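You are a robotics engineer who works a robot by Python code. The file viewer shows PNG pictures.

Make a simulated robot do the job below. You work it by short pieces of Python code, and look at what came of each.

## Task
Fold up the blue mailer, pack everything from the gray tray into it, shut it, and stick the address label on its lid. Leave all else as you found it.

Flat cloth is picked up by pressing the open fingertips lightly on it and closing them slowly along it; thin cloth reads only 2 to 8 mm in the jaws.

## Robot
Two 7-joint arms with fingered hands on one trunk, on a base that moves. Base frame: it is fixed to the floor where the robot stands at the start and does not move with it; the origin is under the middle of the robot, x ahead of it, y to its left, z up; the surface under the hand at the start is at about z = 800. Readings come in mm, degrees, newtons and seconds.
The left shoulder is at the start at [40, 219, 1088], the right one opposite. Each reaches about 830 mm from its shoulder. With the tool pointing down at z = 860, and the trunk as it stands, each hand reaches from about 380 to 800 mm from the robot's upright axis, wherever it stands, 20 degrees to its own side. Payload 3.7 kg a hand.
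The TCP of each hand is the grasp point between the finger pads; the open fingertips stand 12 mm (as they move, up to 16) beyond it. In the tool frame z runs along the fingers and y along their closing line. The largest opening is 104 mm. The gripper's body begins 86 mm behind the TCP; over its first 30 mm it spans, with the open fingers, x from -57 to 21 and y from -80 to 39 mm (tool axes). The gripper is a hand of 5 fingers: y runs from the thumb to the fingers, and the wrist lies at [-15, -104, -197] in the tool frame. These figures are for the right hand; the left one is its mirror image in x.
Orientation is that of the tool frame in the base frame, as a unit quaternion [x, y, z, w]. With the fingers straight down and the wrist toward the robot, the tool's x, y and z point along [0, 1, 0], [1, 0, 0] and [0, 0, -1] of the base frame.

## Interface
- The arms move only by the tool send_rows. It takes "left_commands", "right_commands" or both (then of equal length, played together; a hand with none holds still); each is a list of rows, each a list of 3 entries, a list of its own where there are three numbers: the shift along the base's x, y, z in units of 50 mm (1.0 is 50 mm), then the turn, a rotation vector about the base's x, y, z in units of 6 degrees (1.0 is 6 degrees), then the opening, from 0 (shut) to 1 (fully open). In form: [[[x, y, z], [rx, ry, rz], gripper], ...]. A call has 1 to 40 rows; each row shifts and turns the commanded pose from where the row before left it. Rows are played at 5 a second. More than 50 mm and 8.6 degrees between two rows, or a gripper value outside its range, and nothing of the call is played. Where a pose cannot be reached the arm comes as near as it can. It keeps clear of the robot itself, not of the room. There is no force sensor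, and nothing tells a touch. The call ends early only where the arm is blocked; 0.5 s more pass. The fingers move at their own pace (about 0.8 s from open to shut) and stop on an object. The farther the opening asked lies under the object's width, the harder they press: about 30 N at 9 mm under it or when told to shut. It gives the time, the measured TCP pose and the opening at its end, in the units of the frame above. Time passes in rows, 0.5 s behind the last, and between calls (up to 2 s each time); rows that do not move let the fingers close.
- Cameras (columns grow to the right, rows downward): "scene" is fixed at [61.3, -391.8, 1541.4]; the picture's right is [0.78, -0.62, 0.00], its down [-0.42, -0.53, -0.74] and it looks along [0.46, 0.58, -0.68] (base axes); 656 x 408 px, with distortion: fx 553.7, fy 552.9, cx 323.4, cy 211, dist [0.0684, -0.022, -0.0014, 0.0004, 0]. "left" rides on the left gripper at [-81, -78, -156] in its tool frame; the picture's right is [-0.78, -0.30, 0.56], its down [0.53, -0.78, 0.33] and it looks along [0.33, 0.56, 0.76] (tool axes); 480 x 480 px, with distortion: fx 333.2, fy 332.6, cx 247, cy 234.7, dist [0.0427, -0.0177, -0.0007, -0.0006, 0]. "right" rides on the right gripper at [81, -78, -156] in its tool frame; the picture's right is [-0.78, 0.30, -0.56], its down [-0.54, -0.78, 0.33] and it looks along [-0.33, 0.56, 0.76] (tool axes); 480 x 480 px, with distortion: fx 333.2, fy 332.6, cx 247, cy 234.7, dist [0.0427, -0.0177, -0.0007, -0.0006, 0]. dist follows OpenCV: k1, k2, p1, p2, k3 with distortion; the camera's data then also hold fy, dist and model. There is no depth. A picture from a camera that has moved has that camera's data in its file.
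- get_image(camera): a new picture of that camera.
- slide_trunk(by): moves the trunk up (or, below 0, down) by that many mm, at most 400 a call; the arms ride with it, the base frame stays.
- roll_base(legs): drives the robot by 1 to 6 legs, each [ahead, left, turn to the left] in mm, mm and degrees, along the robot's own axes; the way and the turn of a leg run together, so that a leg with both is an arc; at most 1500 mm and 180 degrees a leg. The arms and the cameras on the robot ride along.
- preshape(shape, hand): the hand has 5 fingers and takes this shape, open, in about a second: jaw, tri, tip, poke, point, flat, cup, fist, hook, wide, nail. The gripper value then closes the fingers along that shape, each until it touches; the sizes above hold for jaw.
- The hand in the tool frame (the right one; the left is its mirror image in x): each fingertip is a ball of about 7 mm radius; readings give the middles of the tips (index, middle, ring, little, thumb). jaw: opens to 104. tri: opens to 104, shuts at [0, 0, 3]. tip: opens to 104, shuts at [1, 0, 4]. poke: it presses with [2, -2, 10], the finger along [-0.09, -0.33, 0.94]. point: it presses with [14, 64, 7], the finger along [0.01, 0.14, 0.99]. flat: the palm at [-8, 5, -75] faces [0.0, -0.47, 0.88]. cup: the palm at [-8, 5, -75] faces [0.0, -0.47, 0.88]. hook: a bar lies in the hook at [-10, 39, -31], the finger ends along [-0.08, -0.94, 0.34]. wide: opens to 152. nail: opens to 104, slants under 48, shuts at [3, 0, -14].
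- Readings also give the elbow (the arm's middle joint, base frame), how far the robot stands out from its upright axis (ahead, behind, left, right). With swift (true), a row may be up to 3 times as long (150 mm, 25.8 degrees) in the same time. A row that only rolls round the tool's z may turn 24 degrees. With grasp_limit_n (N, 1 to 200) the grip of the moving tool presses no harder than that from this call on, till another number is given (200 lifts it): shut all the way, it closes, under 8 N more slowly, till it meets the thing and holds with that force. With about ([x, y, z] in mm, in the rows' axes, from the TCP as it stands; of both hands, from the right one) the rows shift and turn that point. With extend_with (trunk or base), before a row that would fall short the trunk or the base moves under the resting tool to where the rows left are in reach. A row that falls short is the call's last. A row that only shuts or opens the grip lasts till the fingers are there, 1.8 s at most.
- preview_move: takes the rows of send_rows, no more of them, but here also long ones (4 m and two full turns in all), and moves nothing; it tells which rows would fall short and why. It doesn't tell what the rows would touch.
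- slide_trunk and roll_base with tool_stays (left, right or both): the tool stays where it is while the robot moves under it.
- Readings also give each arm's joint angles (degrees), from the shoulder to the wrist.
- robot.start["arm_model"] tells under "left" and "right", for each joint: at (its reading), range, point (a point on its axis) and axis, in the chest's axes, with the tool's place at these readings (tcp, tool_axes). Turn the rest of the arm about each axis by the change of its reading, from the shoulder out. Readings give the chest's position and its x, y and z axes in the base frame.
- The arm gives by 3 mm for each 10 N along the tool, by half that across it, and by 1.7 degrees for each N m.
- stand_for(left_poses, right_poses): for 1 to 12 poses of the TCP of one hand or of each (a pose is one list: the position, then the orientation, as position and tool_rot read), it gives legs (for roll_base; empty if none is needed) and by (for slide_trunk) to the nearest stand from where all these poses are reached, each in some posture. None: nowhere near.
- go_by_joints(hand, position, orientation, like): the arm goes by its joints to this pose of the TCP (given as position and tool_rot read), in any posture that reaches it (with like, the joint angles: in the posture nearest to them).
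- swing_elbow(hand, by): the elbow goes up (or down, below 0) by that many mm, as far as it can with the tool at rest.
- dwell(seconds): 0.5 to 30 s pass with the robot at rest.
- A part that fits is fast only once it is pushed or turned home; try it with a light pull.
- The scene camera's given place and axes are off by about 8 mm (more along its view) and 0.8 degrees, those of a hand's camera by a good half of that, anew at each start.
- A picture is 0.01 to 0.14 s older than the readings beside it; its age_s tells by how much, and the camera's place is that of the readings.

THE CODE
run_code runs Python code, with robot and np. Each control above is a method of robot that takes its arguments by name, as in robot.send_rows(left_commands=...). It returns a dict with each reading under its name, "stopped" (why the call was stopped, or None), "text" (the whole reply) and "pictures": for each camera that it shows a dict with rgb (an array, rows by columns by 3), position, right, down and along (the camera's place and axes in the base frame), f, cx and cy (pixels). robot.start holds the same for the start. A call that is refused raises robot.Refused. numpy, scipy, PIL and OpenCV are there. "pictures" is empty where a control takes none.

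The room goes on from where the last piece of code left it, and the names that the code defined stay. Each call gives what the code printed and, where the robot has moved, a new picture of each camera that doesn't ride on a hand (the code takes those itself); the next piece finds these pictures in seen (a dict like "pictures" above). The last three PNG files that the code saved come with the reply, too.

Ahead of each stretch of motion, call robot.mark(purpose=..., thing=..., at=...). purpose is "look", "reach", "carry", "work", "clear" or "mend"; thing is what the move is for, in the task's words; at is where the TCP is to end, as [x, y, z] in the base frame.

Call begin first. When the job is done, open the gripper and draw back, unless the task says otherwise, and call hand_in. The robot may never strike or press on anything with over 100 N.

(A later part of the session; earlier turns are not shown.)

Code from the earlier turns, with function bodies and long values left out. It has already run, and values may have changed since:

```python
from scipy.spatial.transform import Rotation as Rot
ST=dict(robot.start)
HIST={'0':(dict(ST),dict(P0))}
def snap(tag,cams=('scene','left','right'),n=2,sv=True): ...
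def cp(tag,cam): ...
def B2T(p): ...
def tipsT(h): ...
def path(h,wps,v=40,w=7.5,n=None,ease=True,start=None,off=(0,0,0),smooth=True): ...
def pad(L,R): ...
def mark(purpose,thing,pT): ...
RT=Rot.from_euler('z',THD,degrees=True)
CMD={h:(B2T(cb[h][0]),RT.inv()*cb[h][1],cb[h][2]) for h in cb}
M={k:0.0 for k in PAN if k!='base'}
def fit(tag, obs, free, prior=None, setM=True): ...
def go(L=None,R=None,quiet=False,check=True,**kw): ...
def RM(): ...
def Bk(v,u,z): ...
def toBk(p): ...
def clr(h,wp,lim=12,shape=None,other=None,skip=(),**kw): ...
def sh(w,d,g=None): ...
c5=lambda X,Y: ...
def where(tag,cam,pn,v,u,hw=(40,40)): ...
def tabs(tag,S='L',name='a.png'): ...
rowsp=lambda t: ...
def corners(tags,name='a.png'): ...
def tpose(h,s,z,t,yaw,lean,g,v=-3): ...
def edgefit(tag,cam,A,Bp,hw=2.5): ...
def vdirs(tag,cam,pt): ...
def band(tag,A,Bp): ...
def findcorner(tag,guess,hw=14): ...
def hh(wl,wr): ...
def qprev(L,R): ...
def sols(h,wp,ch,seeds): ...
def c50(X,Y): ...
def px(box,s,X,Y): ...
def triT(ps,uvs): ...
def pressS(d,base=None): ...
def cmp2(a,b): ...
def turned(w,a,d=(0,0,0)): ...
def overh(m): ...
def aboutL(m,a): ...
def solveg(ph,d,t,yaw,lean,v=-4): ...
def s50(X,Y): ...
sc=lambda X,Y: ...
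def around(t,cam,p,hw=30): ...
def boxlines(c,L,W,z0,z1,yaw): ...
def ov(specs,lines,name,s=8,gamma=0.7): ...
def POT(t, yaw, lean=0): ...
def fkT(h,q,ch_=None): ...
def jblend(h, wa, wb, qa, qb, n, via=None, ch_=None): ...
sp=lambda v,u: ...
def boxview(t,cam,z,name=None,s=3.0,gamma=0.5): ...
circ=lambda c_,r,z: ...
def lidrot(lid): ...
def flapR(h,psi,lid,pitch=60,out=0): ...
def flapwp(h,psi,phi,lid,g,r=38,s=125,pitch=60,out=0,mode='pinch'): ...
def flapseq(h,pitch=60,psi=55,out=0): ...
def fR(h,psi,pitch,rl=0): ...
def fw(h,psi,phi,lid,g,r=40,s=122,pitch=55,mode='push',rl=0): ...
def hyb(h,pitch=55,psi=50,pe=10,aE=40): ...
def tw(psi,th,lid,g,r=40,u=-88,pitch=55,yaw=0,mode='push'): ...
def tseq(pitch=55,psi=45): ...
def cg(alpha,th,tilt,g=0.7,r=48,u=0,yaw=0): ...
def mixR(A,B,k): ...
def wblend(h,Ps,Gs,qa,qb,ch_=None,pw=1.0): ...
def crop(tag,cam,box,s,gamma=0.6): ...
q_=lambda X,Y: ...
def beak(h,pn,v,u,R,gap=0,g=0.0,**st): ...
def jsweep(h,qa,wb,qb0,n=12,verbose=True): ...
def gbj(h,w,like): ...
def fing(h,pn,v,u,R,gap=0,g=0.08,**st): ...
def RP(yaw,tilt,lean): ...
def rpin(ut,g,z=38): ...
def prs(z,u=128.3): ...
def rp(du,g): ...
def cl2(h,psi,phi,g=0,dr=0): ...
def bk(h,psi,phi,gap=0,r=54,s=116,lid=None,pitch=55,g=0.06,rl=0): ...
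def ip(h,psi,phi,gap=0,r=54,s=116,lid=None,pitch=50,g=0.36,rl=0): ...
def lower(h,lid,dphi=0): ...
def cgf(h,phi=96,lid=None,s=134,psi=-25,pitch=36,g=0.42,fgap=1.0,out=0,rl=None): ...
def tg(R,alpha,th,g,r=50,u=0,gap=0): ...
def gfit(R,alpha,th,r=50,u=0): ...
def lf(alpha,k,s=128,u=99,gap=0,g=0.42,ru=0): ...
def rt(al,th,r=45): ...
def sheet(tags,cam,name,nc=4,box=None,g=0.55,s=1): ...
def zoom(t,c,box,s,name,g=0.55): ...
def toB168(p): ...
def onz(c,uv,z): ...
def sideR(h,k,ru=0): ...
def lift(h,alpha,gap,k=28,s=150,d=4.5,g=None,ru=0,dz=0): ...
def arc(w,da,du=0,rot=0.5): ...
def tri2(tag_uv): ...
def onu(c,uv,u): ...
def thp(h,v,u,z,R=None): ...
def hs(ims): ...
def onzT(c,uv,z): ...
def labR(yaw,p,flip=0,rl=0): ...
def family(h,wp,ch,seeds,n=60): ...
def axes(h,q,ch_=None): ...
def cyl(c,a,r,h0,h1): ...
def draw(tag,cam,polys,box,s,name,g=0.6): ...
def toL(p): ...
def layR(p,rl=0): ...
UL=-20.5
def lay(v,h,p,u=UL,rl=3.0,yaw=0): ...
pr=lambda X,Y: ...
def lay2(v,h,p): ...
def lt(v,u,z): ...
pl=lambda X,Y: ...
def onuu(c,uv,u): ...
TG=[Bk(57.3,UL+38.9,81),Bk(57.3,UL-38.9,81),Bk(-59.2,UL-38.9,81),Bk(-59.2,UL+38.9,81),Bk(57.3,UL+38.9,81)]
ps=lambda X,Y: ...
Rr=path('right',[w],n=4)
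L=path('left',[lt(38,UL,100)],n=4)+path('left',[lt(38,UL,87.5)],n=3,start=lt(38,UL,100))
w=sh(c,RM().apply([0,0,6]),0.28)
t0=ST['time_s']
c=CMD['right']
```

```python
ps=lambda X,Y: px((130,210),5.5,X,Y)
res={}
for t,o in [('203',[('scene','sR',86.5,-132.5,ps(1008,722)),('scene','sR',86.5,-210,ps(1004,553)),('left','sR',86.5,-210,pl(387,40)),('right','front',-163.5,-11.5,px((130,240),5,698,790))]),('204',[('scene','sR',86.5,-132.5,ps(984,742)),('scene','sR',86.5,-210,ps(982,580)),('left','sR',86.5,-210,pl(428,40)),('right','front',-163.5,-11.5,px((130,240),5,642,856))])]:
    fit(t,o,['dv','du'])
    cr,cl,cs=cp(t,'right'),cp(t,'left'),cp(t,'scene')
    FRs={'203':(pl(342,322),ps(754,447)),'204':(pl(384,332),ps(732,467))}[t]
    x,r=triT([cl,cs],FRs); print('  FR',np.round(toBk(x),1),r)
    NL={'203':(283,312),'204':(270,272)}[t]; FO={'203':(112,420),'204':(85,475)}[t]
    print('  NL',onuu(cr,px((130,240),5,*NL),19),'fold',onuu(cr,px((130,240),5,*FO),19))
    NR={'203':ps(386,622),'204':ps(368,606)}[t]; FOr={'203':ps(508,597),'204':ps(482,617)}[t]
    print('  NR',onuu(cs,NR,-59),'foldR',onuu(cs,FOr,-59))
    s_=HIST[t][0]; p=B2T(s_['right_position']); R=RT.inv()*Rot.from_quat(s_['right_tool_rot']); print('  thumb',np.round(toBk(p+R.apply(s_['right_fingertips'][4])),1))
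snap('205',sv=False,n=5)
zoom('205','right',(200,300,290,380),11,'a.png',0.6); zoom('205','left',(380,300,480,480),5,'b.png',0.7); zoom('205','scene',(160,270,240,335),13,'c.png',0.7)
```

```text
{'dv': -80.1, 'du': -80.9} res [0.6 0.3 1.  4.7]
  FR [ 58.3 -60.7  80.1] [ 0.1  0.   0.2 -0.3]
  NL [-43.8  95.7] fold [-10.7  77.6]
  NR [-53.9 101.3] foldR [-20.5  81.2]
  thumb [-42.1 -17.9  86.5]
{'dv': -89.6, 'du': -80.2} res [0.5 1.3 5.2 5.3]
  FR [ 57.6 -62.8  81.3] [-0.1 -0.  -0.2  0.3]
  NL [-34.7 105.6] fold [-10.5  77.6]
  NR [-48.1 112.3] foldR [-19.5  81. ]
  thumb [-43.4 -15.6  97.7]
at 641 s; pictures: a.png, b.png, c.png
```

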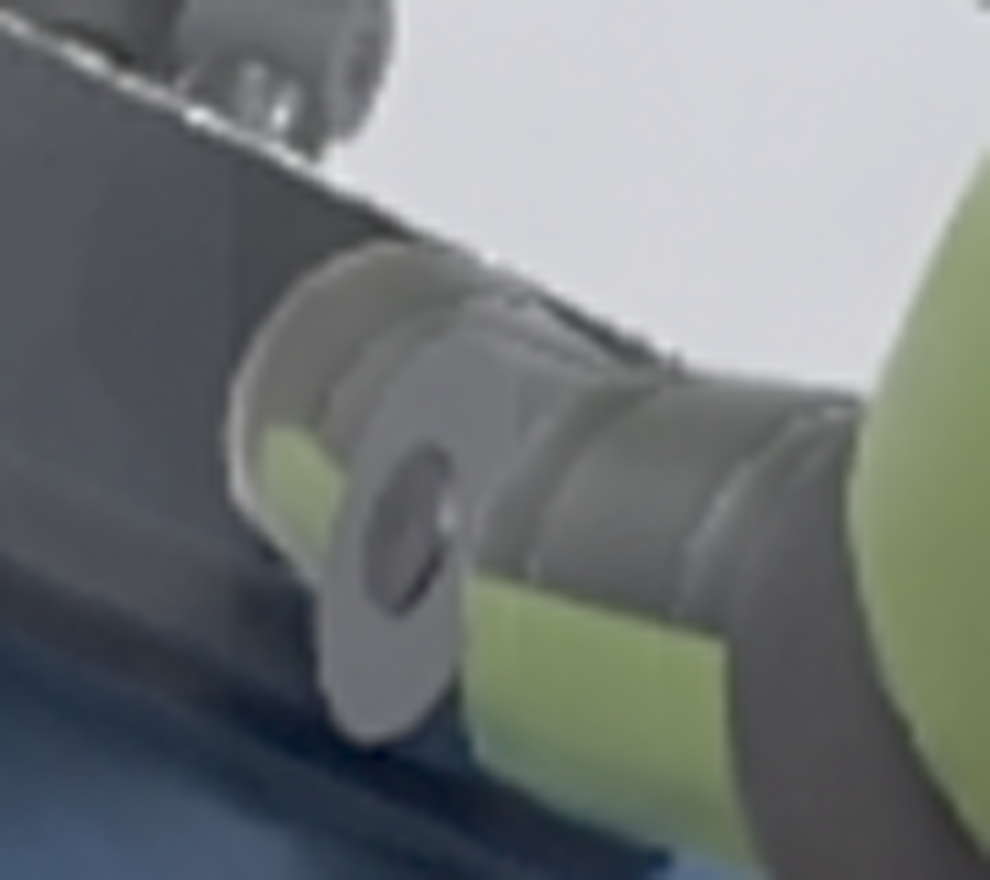

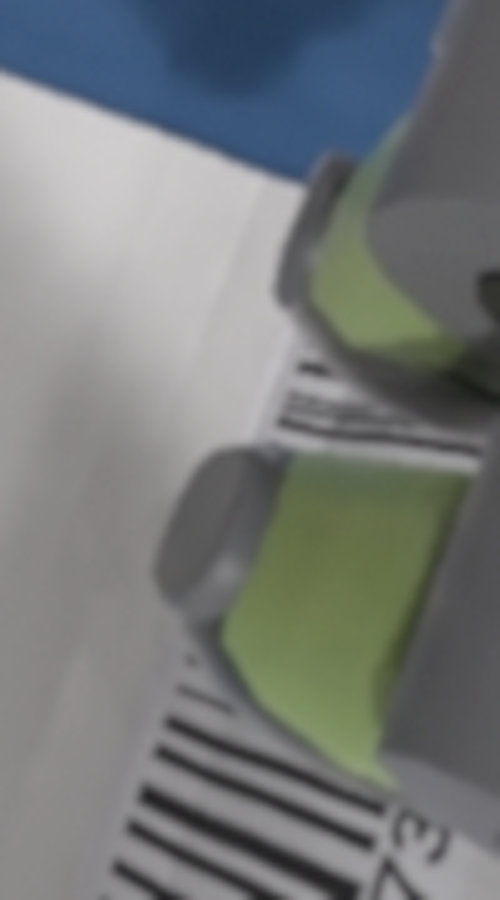

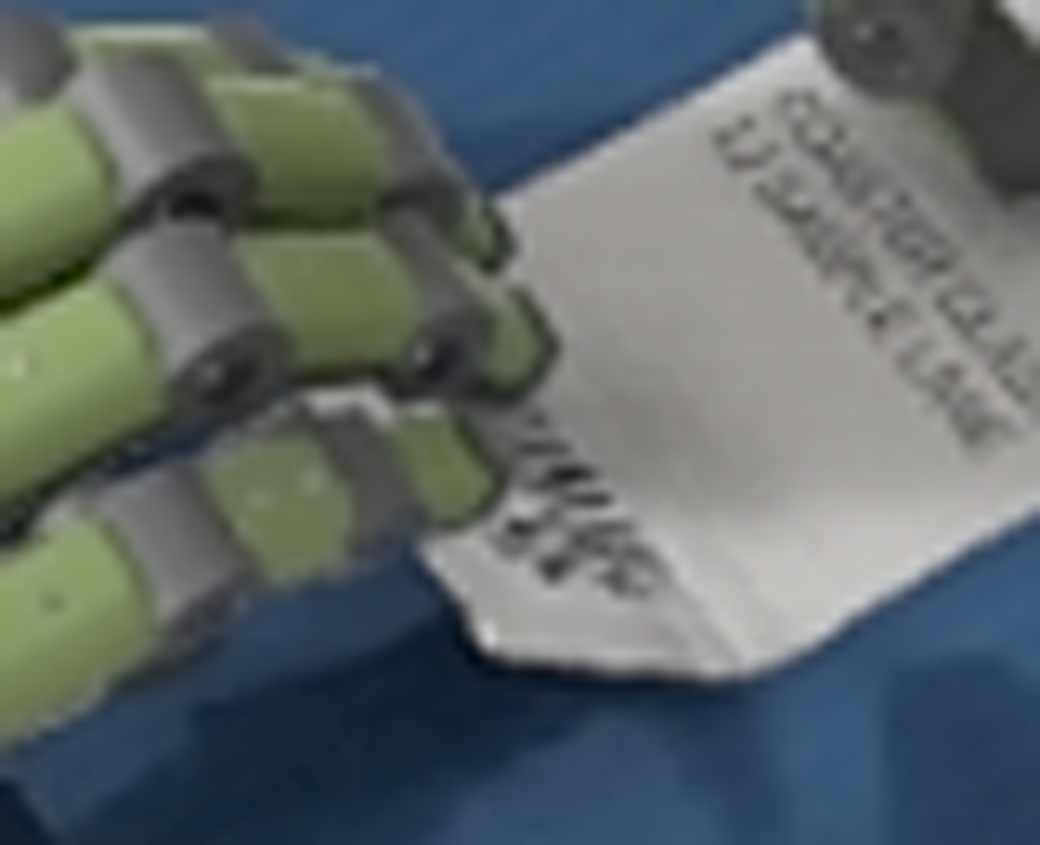

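```python
ocl=np.array([1.9,-2.6,1.8])
La=[sh(CMD['left'],[0,0,12]),lt(22,UL,104),lt(3,UL,99)]
L=path('left',La,n=5)+path('left',[lt(3,UL,81.5)],n=4,start=La[-1])
print(min(hh(w,CMD['right'])[0] for w in L),hh(L[-1],CMD['right']),qprev(L,None))
if min(hh(w,CMD['right'])[0] for w in L)>8:
    mark('work','address label',L[-1][0])
    go(L,None)
    print('left thumb',np.round(toBk(tipsT('left')[4]),1),'right thumb',np.round(toBk(tipsT('right')[4]),1))
    snap('206',sv=False,n=3)
    TG=[Bk(57.3,UL+38.9,81),Bk(57.3,UL-38.9,81),Bk(-59.2,UL-38.9,81),Bk(-59.2,UL+38.9,81),Bk(57.3,UL+38.9,81)]
    zoom('206','right',(130,240,310,420),5,'a.png',0.5); draw('206','left',[TG[:3]],(180,180,480,480),3.2,'b.png'); draw('206','scene',[TG],(130,210,320,380),5.5,'c.png')
```

```text
5 (5, 'th2', 'idx6') ok
at 641 s; pictures: scene
```

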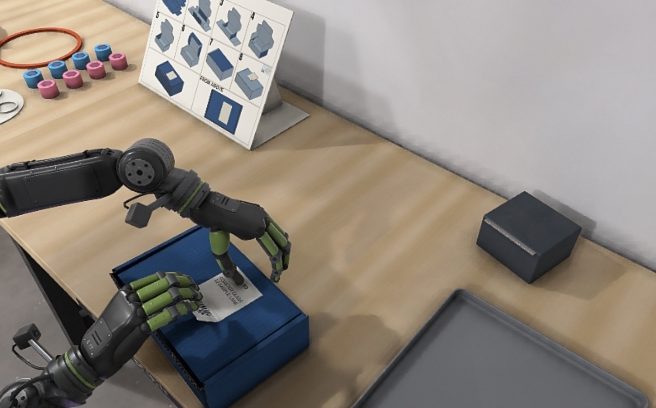

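```python
La=[sh(CMD['left'],[0,0,12]),lt(26,UL,104),lt(10,UL,99)]
L=path('left',La,n=5)+path('left',[lt(10,UL,81.0)],n=4,start=La[-1])
print(min(hh(w,CMD['right'])[0] for w in L))
if min(hh(w,CMD['right'])[0] for w in L)>8:
    mark('work','address label',L[-1][0])
    go(L,None)
    print('left thumb',np.round(toBk(tipsT('left')[4]),1),'right thumb',np.round(toBk(tipsT('right')[4]),1))
    snap('206',sv=False,n=3)
    TG=[Bk(57.3,UL+38.9,81),Bk(57.3,UL-38.9,81),Bk(-59.2,UL-38.9,81),Bk(-59.2,UL+38.9,81),Bk(57.3,UL+38.9,81)]
    zoom('206','right',(130,240,310,420),5,'a.png',0.5); draw('206','left',[TG[:3]],(180,180,480,480),3.2,'b.png'); draw('206','scene',[TG],(130,210,320,380),5.5,'c.png')
```

```text
11
t 643.5 stopped None base [-293.2, 48.8, 11.6] chest z 1089.8
left T [ -65.7 -121.3   98.6] dev [-2.7  5.2  5.9] rot [0.1 0.1 0. ] w 44.6 q [73, 18, -68, 74, 86, -50, -3]
    idx [ -53.  -147.7  103.5] mid [ -40.2 -138.1   99.6] thumb [ -83.8 -100.4   89.8] tool [-5.4, 29.0, 3.8] [-1.0, -28.9, 2.0]
right T [-131.2  -91.5  120.4] dev [-5.4  4.8  0.3] rot [-0.4  0.3 -0.5] w 31.0 q [47, 18, -86, 108, -60, -98, 86]
    idx [-119.5  -89.1  139.1] mid [-122.9 -105.5  139.9] thumb [-136.   -89.8   99.4] tool [5.5, 21.1, 4.3] [-0.3, -21.5, 2.2]
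left thumb [  8.7 -19.1  89.8] right thumb [-44.4 -16.5  99.4]
at 644 s; pictures: scene, a.png, b.png, c.png
```

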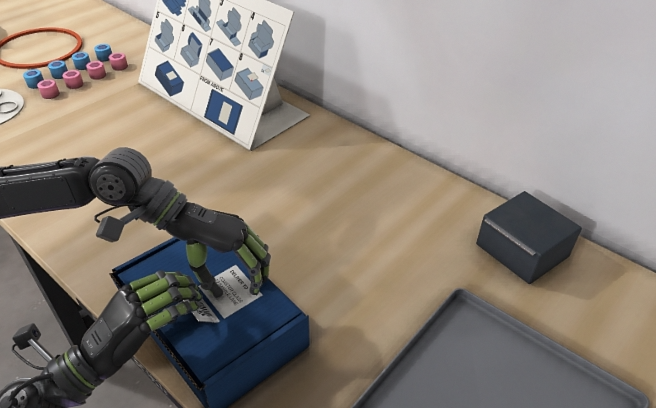

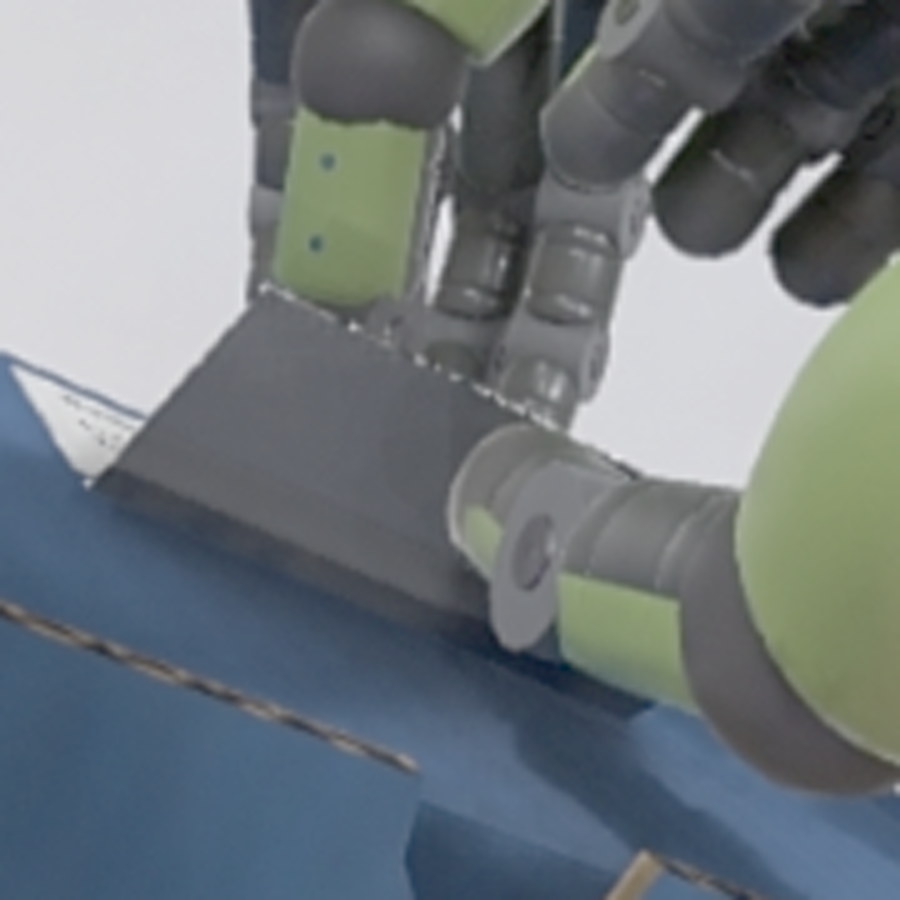

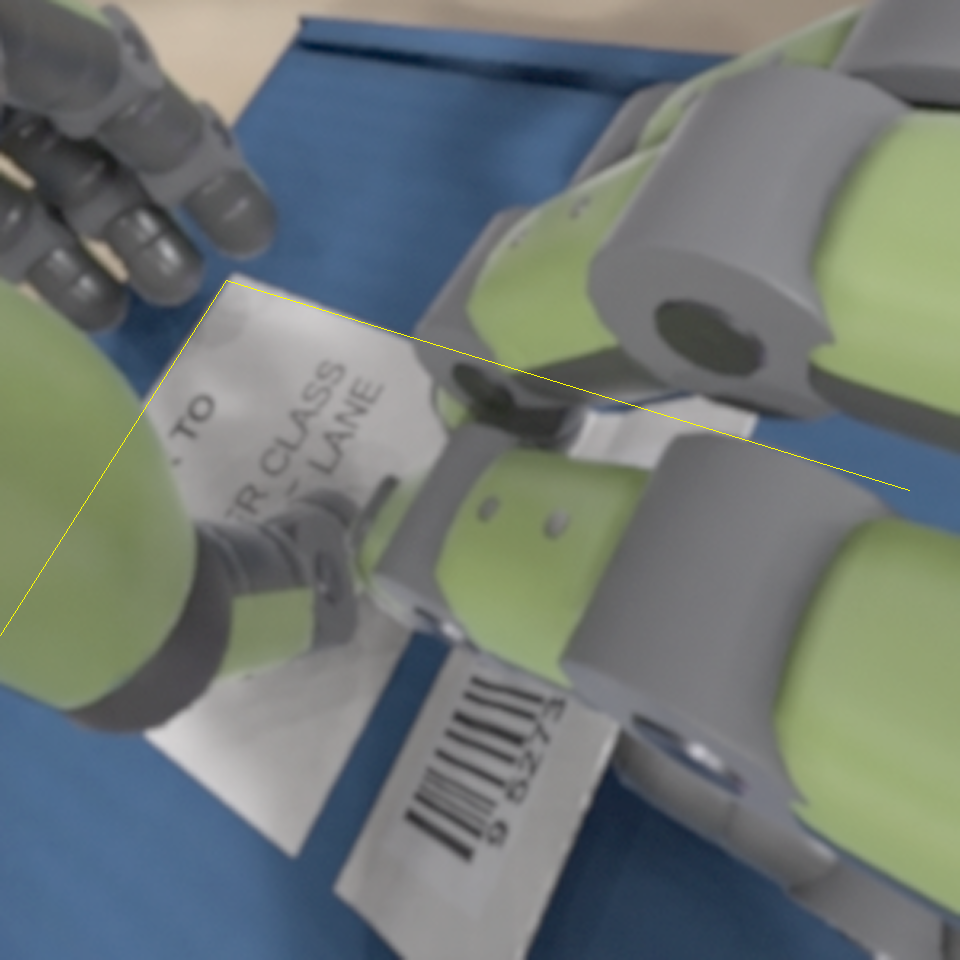

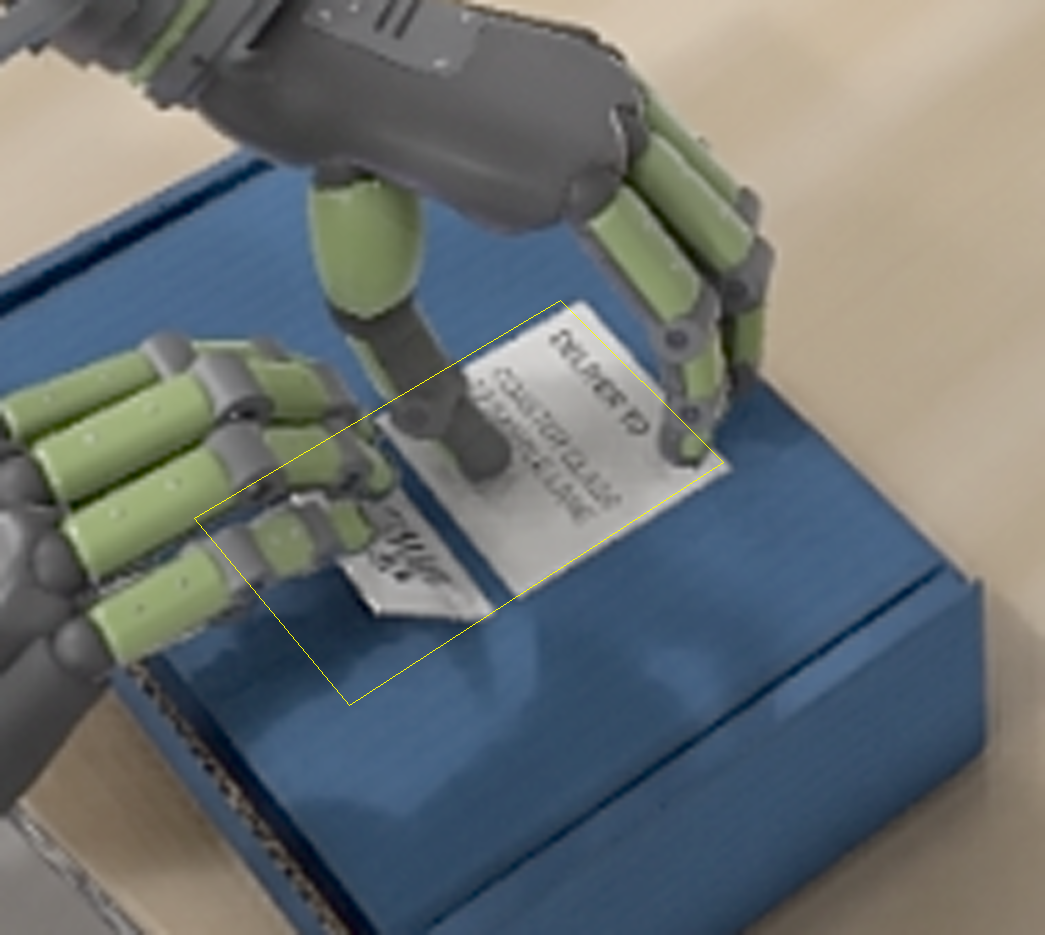

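```python
c=CMD['right']
mark('clear','address label',c[0]+RM().apply([-30,0,0]))
go(None,path('right',[sh(c,RM().apply([-10,0,-5]))],n=4))
print('left thumb',np.round(toBk(tipsT('left')[4]),1),'right thumb',np.round(toBk(tipsT('right')[4]),1))
snap('207',sv=False,n=3)
zoom('207','right',(130,240,310,420),5,'a.png',0.5); draw('207','left',[TG[:3]],(180,180,480,480),3.2,'b.png'); draw('207','scene',[TG],(130,210,320,380),5.5,'c.png')
```

```text
t 644.9 stopped None base [-293.1, 48.8, 11.6] chest z 1089.7
left T [ -64.8 -122.4   99.5] dev [-1.7  4.1  6.8] rot [0.2 0.2 0. ] w 44.1 q [74, 18, -68, 74, 86, -50, -3]
    idx [ -52.  -148.8  104.3] mid [ -39.2 -139.2  100.4] thumb [ -82.4 -101.5   89.3] tool [-5.4, 29.0, 3.8] [-0.3, -29.0, 3.4]
right T [-140.7  -89.4  114.3] dev [-5.   5.3 -0.8] rot [-0.3  0.2 -0.4] w 31.0 q [46, 17, -86, 109, -62, -99, 86]
    idx [-129.   -87.1  133.1] mid [-132.4 -103.5  133.8] thumb [-145.5  -87.7   93.3] tool [5.5, 21.1, 4.3] [-0.3, -21.5, 2.2]
left thumb [ 10.3 -20.   89.3] right thumb [-54.1 -15.9  93.3]
at 645 s; pictures: scene, a.png, b.png, c.png
```

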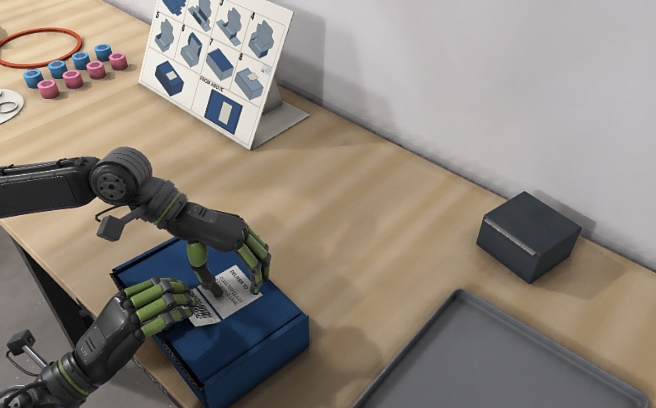

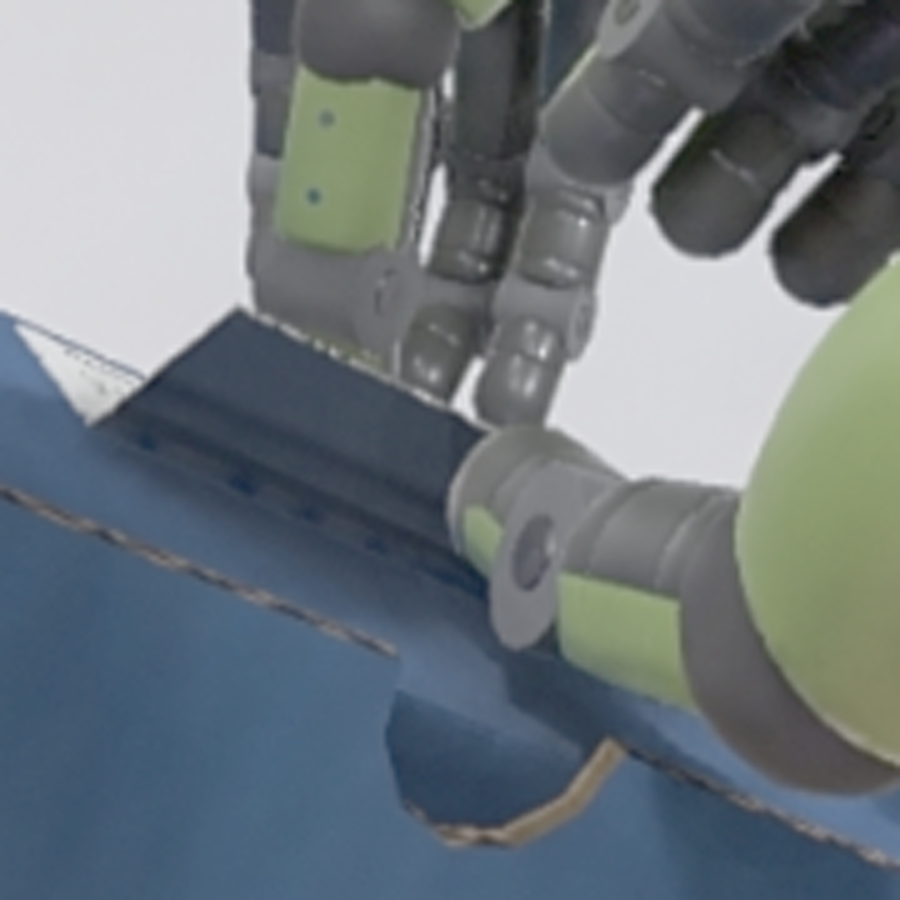

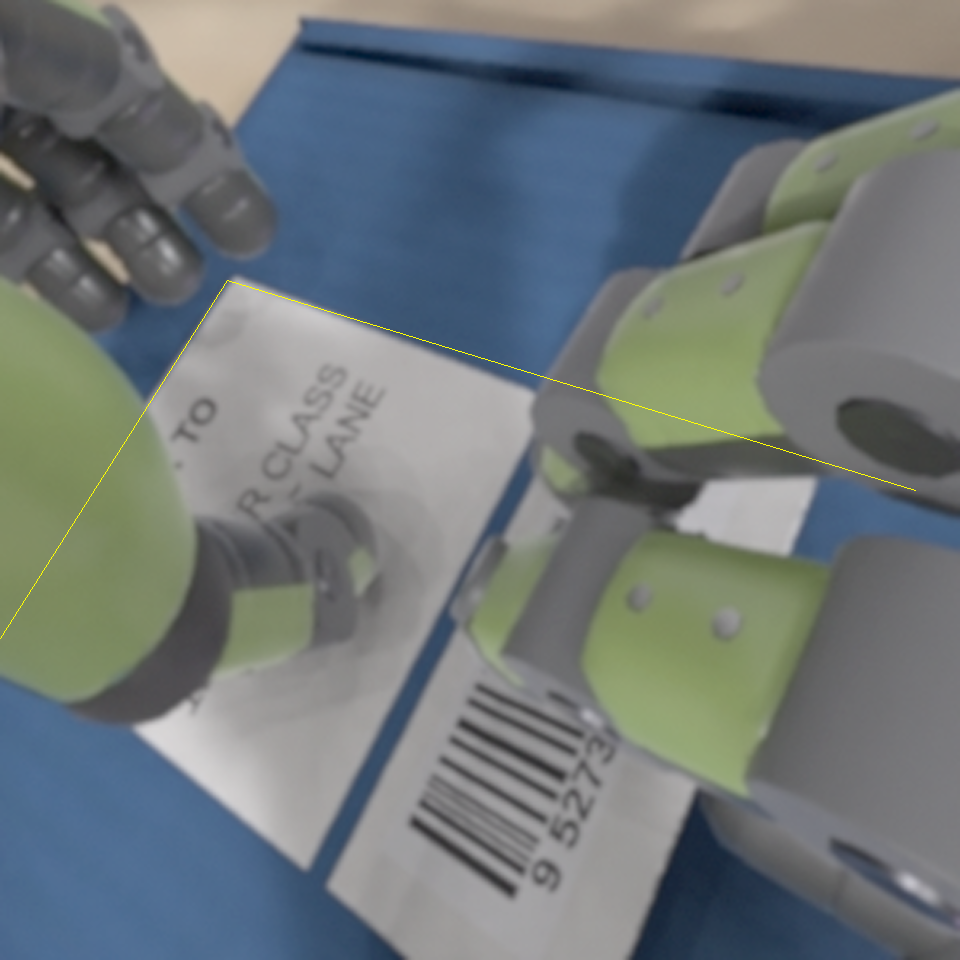

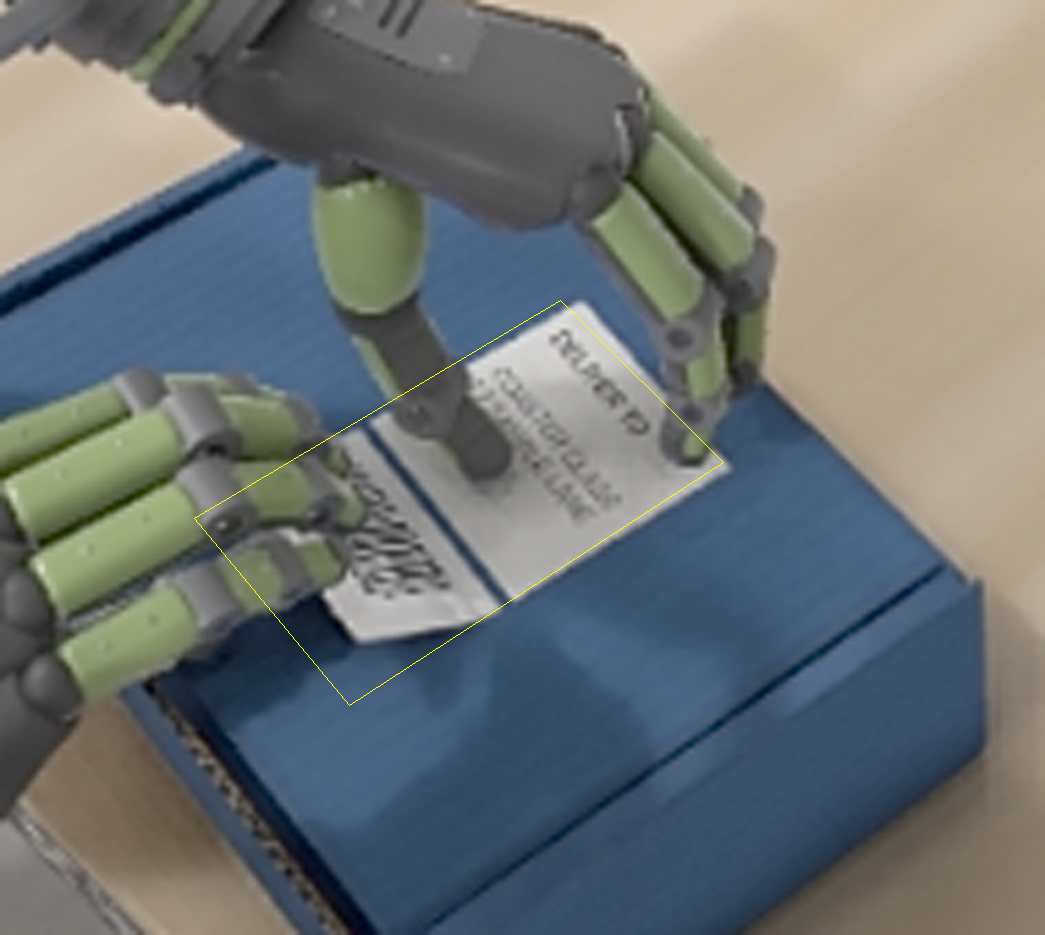

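```python
c=CMD['right']
go(None,path('right',[sh(c,RM().apply([-12,0,0])),sh(c,RM().apply([-24,0,4]))],n=5))
print('left thumb',np.round(toBk(tipsT('left')[4]),1),'right thumb',np.round(toBk(tipsT('right')[4]),1))
snap('208',sv=False,n=3)
zoom('208','right',(100,260,310,440),4.5,'a.png',0.5); draw('208','left',[TG[:3]],(180,180,480,480),3.2,'b.png'); draw('208','scene',[TG],(130,210,320,380),5.5,'c.png')
```

```text
t 646.3 stopped None base [-293.1, 48.8, 11.6] chest z 1089.7
left T [ -65.1 -122.8  100. ] dev [-2.   3.6  7.3] rot [0.2 0.2 0. ] w 43.6 q [74, 18, -68, 74, 86, -50, -2]
    idx [ -52.3 -149.3  104.8] mid [ -39.5 -139.7  100.9] thumb [ -82.7 -102.    89.8] tool [-5.4, 29.0, 3.8] [-0.3, -29.0, 3.4]
right T [-163.4  -85.7  116.9] dev [-3.9  5.4 -2.2] rot [-0.3  0.2 -0.4] w 31.0 q [42, 17, -84, 113, -66, -99, 82]
    idx [-151.7  -83.4  135.7] mid [-155.   -99.8  136.4] thumb [-168.1  -84.    95.9] tool [5.5, 21.1, 4.3] [-0.3, -21.5, 2.2]
left thumb [ 10.1 -20.5  89.8] right thumb [-77.  -15.6  95.9]
at 646 s; pictures: scene, a.png, b.png, c.png
```

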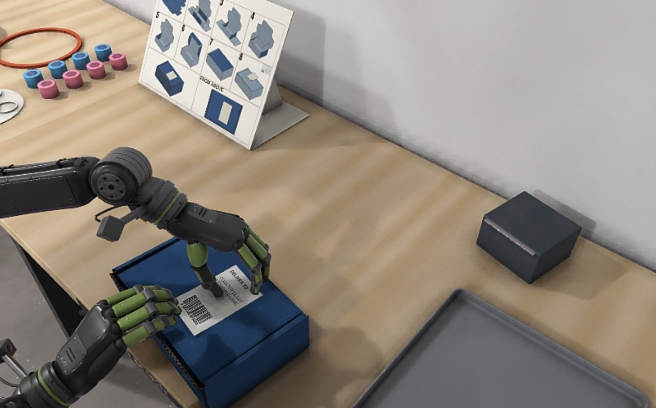

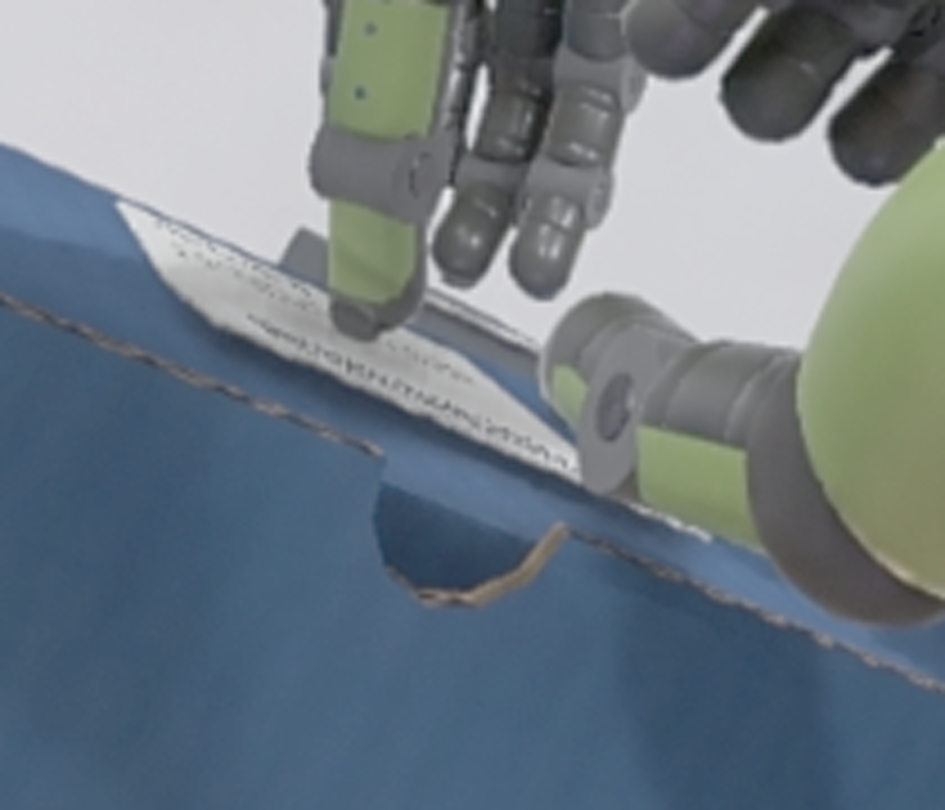

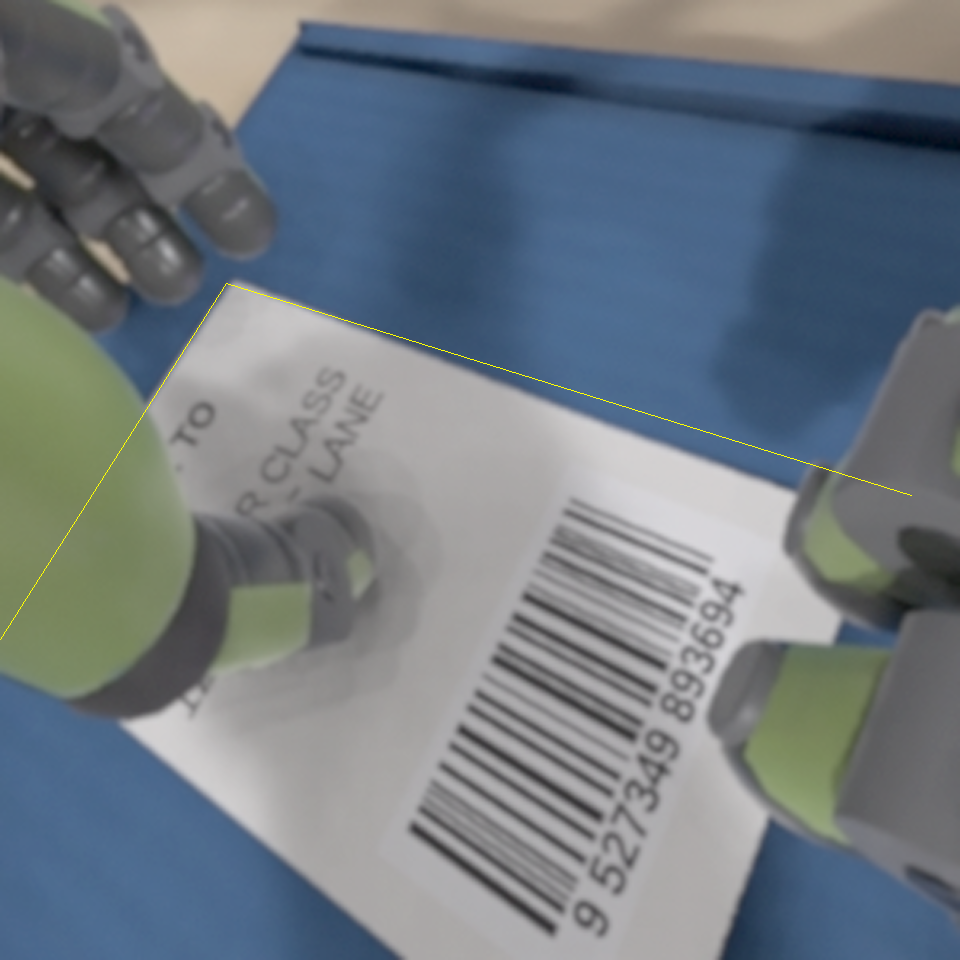

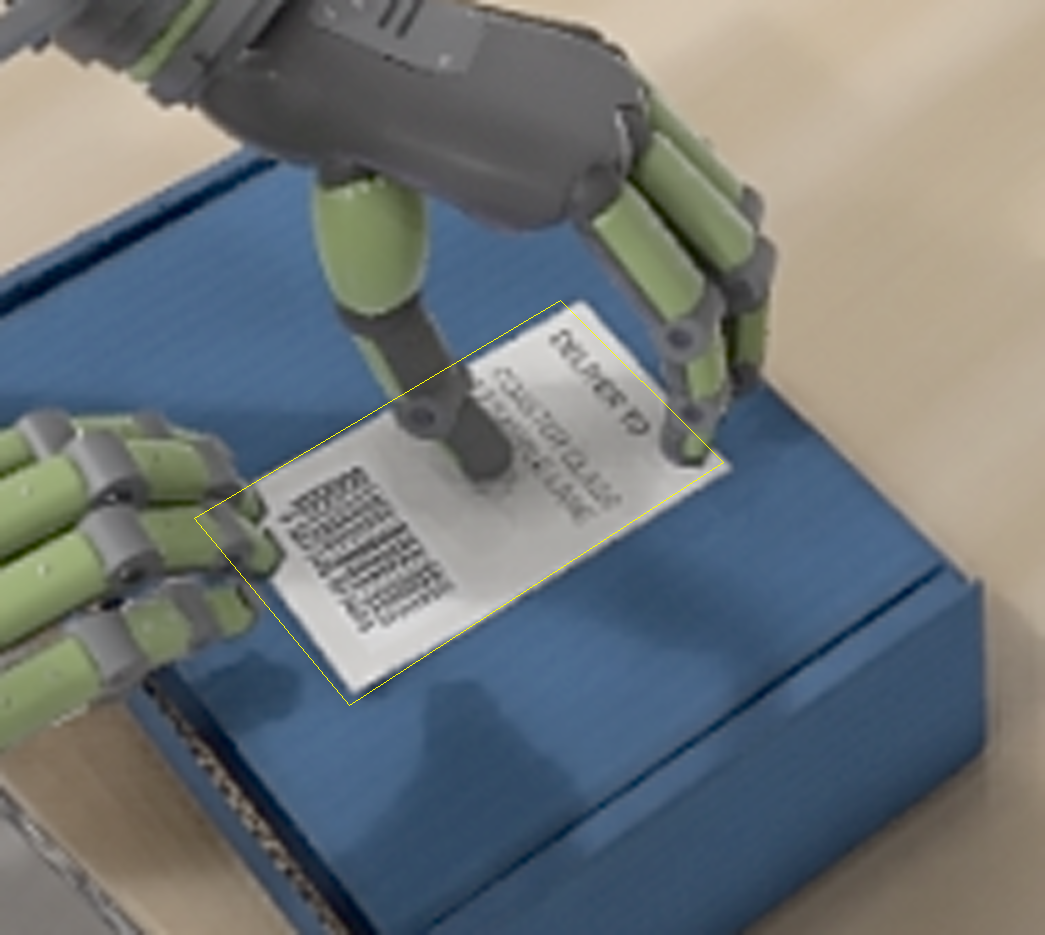

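```python
c=CMD['right']
r5=(c[0]+RM().apply([-6,-60,55]),labR(M['yaw']+5,30),0.55); r6=(c[0]+RM().apply([10,-170,100]),labR(M['yaw']+12,42),0.9)
Rr=path('right',[sh(c,RM().apply([-3,-8,16]),0.32),r5,r6],v=32)
La=[sh(CMD['left'],[0,0,19]),lt(-20,UL,104),lt(-44,UL,98)]
L=[CMD['left']]*2+path('left',La,n=7)+path('left',[lt(-44,UL,83.5)],n=4,start=La[-1])
L,Rr=pad(L,Rr)
print([hh(a,b)[0] for a,b in zip(L,Rr)],[clr('right',w,5) for w in Rr],qprev(L,Rr))
if min(hh(a,b)[0] for a,b in zip(L,Rr))>9:
    mark('work','address label',L[-1][0])
    go(L,Rr)
    print('left thumb',np.round(toBk(tipsT('left')[4]),1))
    snap('209',sv=False,n=3)
    zoom('209','right',(0,200,340,480),3,'a.png',0.5); draw('209','left',[],(140,140,480,480),2.8,'b.png'); draw('209','scene',[TG],(130,210,320,380),5.5,'c.png')
```

```text
[46, 40, 55, 77, 96, 104, 121, 132, 133, 134, 136, 139, 140] ['', '', '', '', '', '', '', '', '', '', '', '', ''] right hand would fall short: row 5, 6, 7, 8 (row 5: joint 4 at its end (1 is at the shoulder); short by 3.0 mm and 0.0 degrees; the last pose is in re
NOT RUN: right hand would fall short: row 5, 6, 7, 8 (row 5: joint 4 at its end (1 is at the shoulder); short by 3.0 mm and 0.0 degrees; the last pose is in reach with the trunk moved by 100.0 mm; with extend_with the robot looks for a place from which the rows are in reach)
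left fingertips at the last pose, as now bent (base frame): [[248.0, 77.0, 898.0], [260.0, 89.0, 894.0], [271.0, 101.0, 894.0], [283.0, 116.0, 902.0], [210.0, 118.0, 883.0]]
right fingertips at the last pose, as now bent (base frame): [[216.0, -40.0, 1031.0], [221.0, -57.0, 1032.0], [222.0, -74.0, 1035.0], [219.0, -89.0, 1044.0], [189.0, -54.0, 1000.0]]
left thumb [ 10.1 -20.5  89.8]
at 646 s; pictures: scene, a.png, b.png, c.png
```

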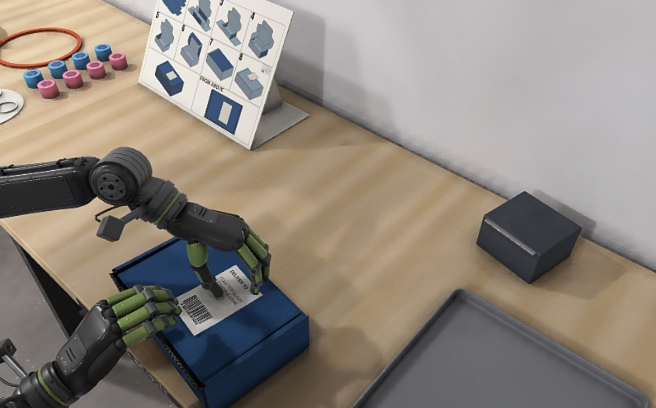

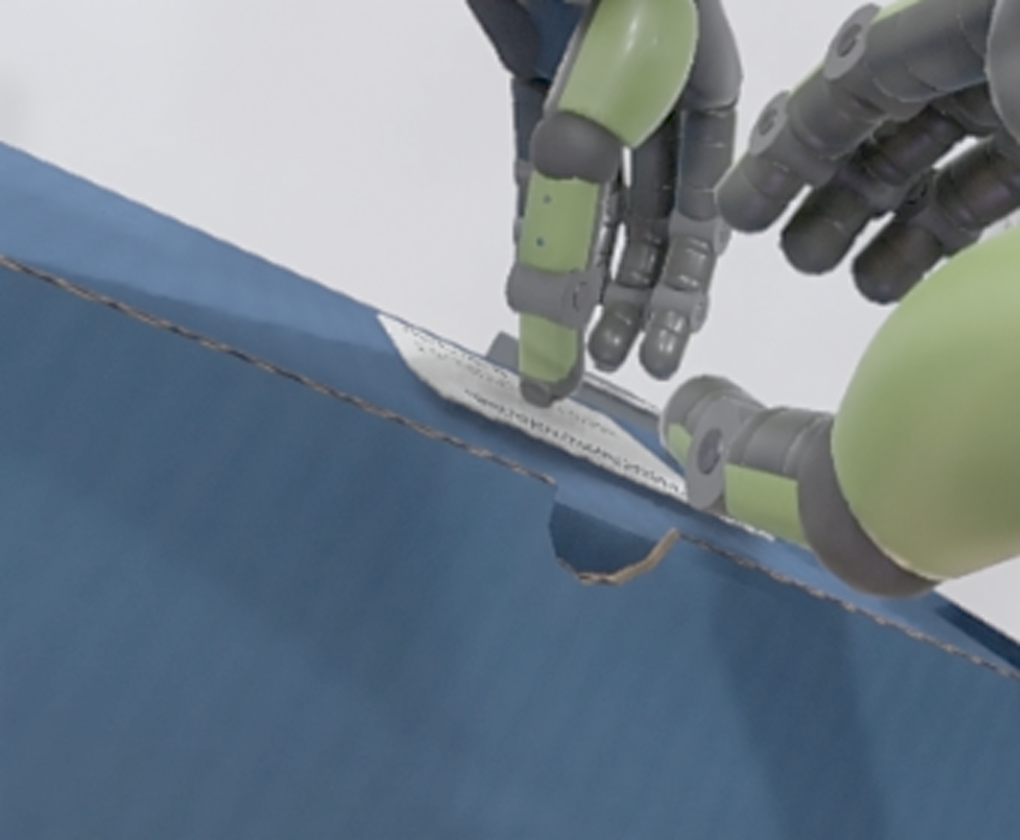

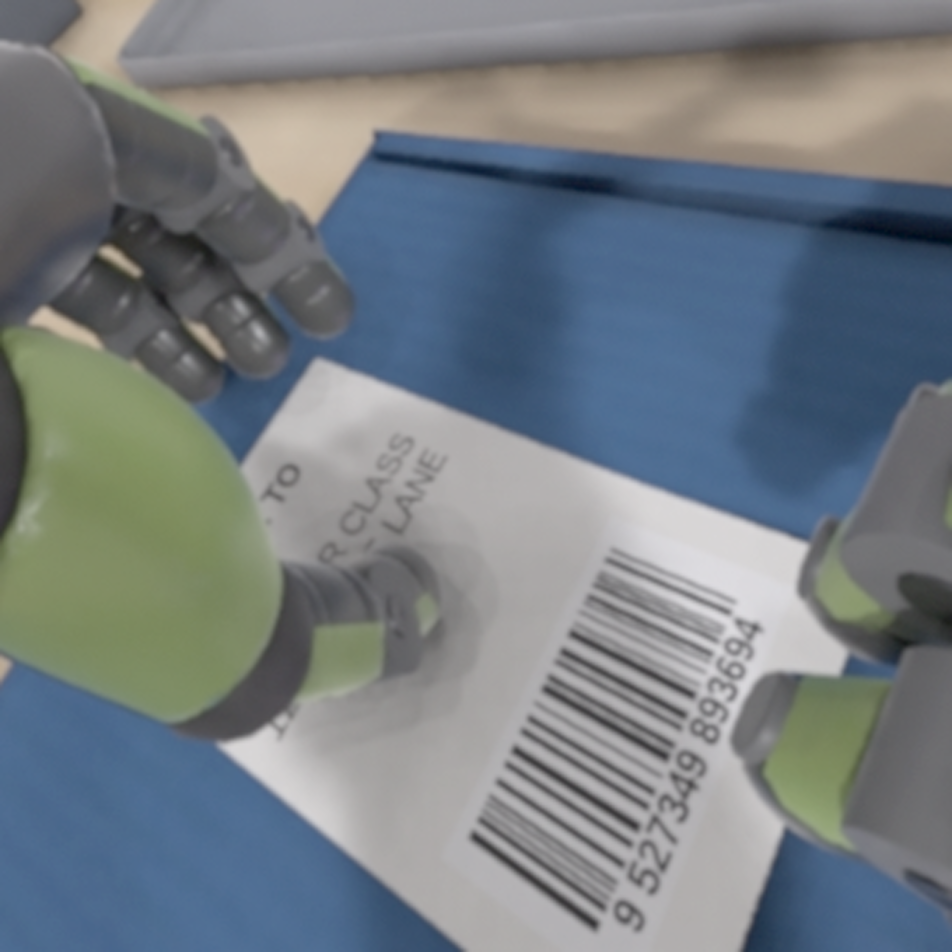

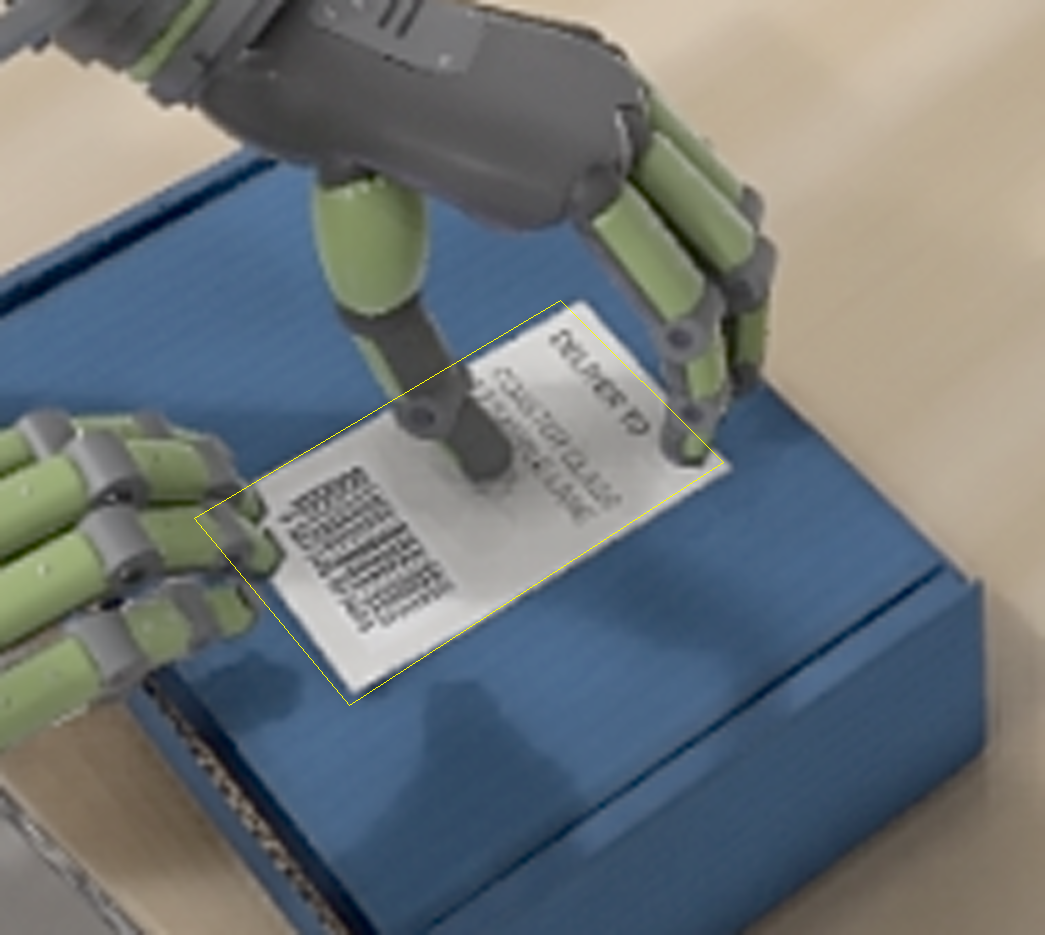

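```python
c=CMD['right']
r5=(c[0]+RM().apply([18,-70,55]),labR(M['yaw']+3,27),0.55); r6=(np.array([-50,-300,210.]),labR(0,40),0.9)
Rr=path('right',[sh(c,RM().apply([0,-10,18]),0.32),r5,r6],v=34)
La=[sh(CMD['left'],[0,0,19]),lt(-20,UL,104),lt(-44,UL,98)]
L=[CMD['left']]*3+path('left',La,n=7)+path('left',[lt(-44,UL,83.5)],n=4,start=La[-1])
L,Rr=pad(L,Rr)
ok=qprev(L,Rr); cc=[clr('right',w,5) for w in Rr]; print([hh(a,b)[0] for a,b in zip(L,Rr)],cc,ok)
if ok=='ok' and min(hh(a,b)[0] for a,b in zip(L,Rr))>9 and not any(cc):
    mark('work','address label',L[-1][0])
    go(L,Rr)
    print('left thumb',np.round(toBk(tipsT('left')[4]),1))
    snap('209',sv=False,n=3)
    draw('209','left',[],(140,140,480,480),2.8,'b.png'); draw('209','scene',[TG],(130,210,320,380),5.5,'c.png')
```

```text
[45, 39, 52, 73, 78, 86, 98, 100, 113, 124, 123, 123, 123, 123] ['', '', '', '', '', '', '', '', '', '', '', '', '', ''] ok
t 649.5 stopped None base [-293.2, 48.8, 11.6] chest z 1088.4
left T [-118.8 -115.7   97.6] dev [-2.3  2.6  2.4] rot [0.3 0.1 0. ] w 44.2 q [72, 26, -71, 90, 79, -48, 10]
    idx [-106.  -142.1  102.4] mid [ -93.2 -132.5   98.5] thumb [-136.4  -94.8   87.4] tool [-5.4, 29.0, 3.8] [-0.3, -29.0, 3.4]
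right T [ -54.2 -296.1  210.7] dev [-4.2  3.9  0.7] rot [-0.3 -0.1 -0. ] w 92.3 q [57, 59, -58, 122, -1, -58, 74]
    idx [ -16.4 -290.1  249.1] mid [ -16.3 -306.3  249.6] thumb [ -85.9 -296.7  167. ] tool [5.8, 53.7, 4.3] [-0.4, -53.9, 3.7]
left thumb [-44.1 -21.6  87.4]
at 650 s; pictures: scene, b.png, c.png
```

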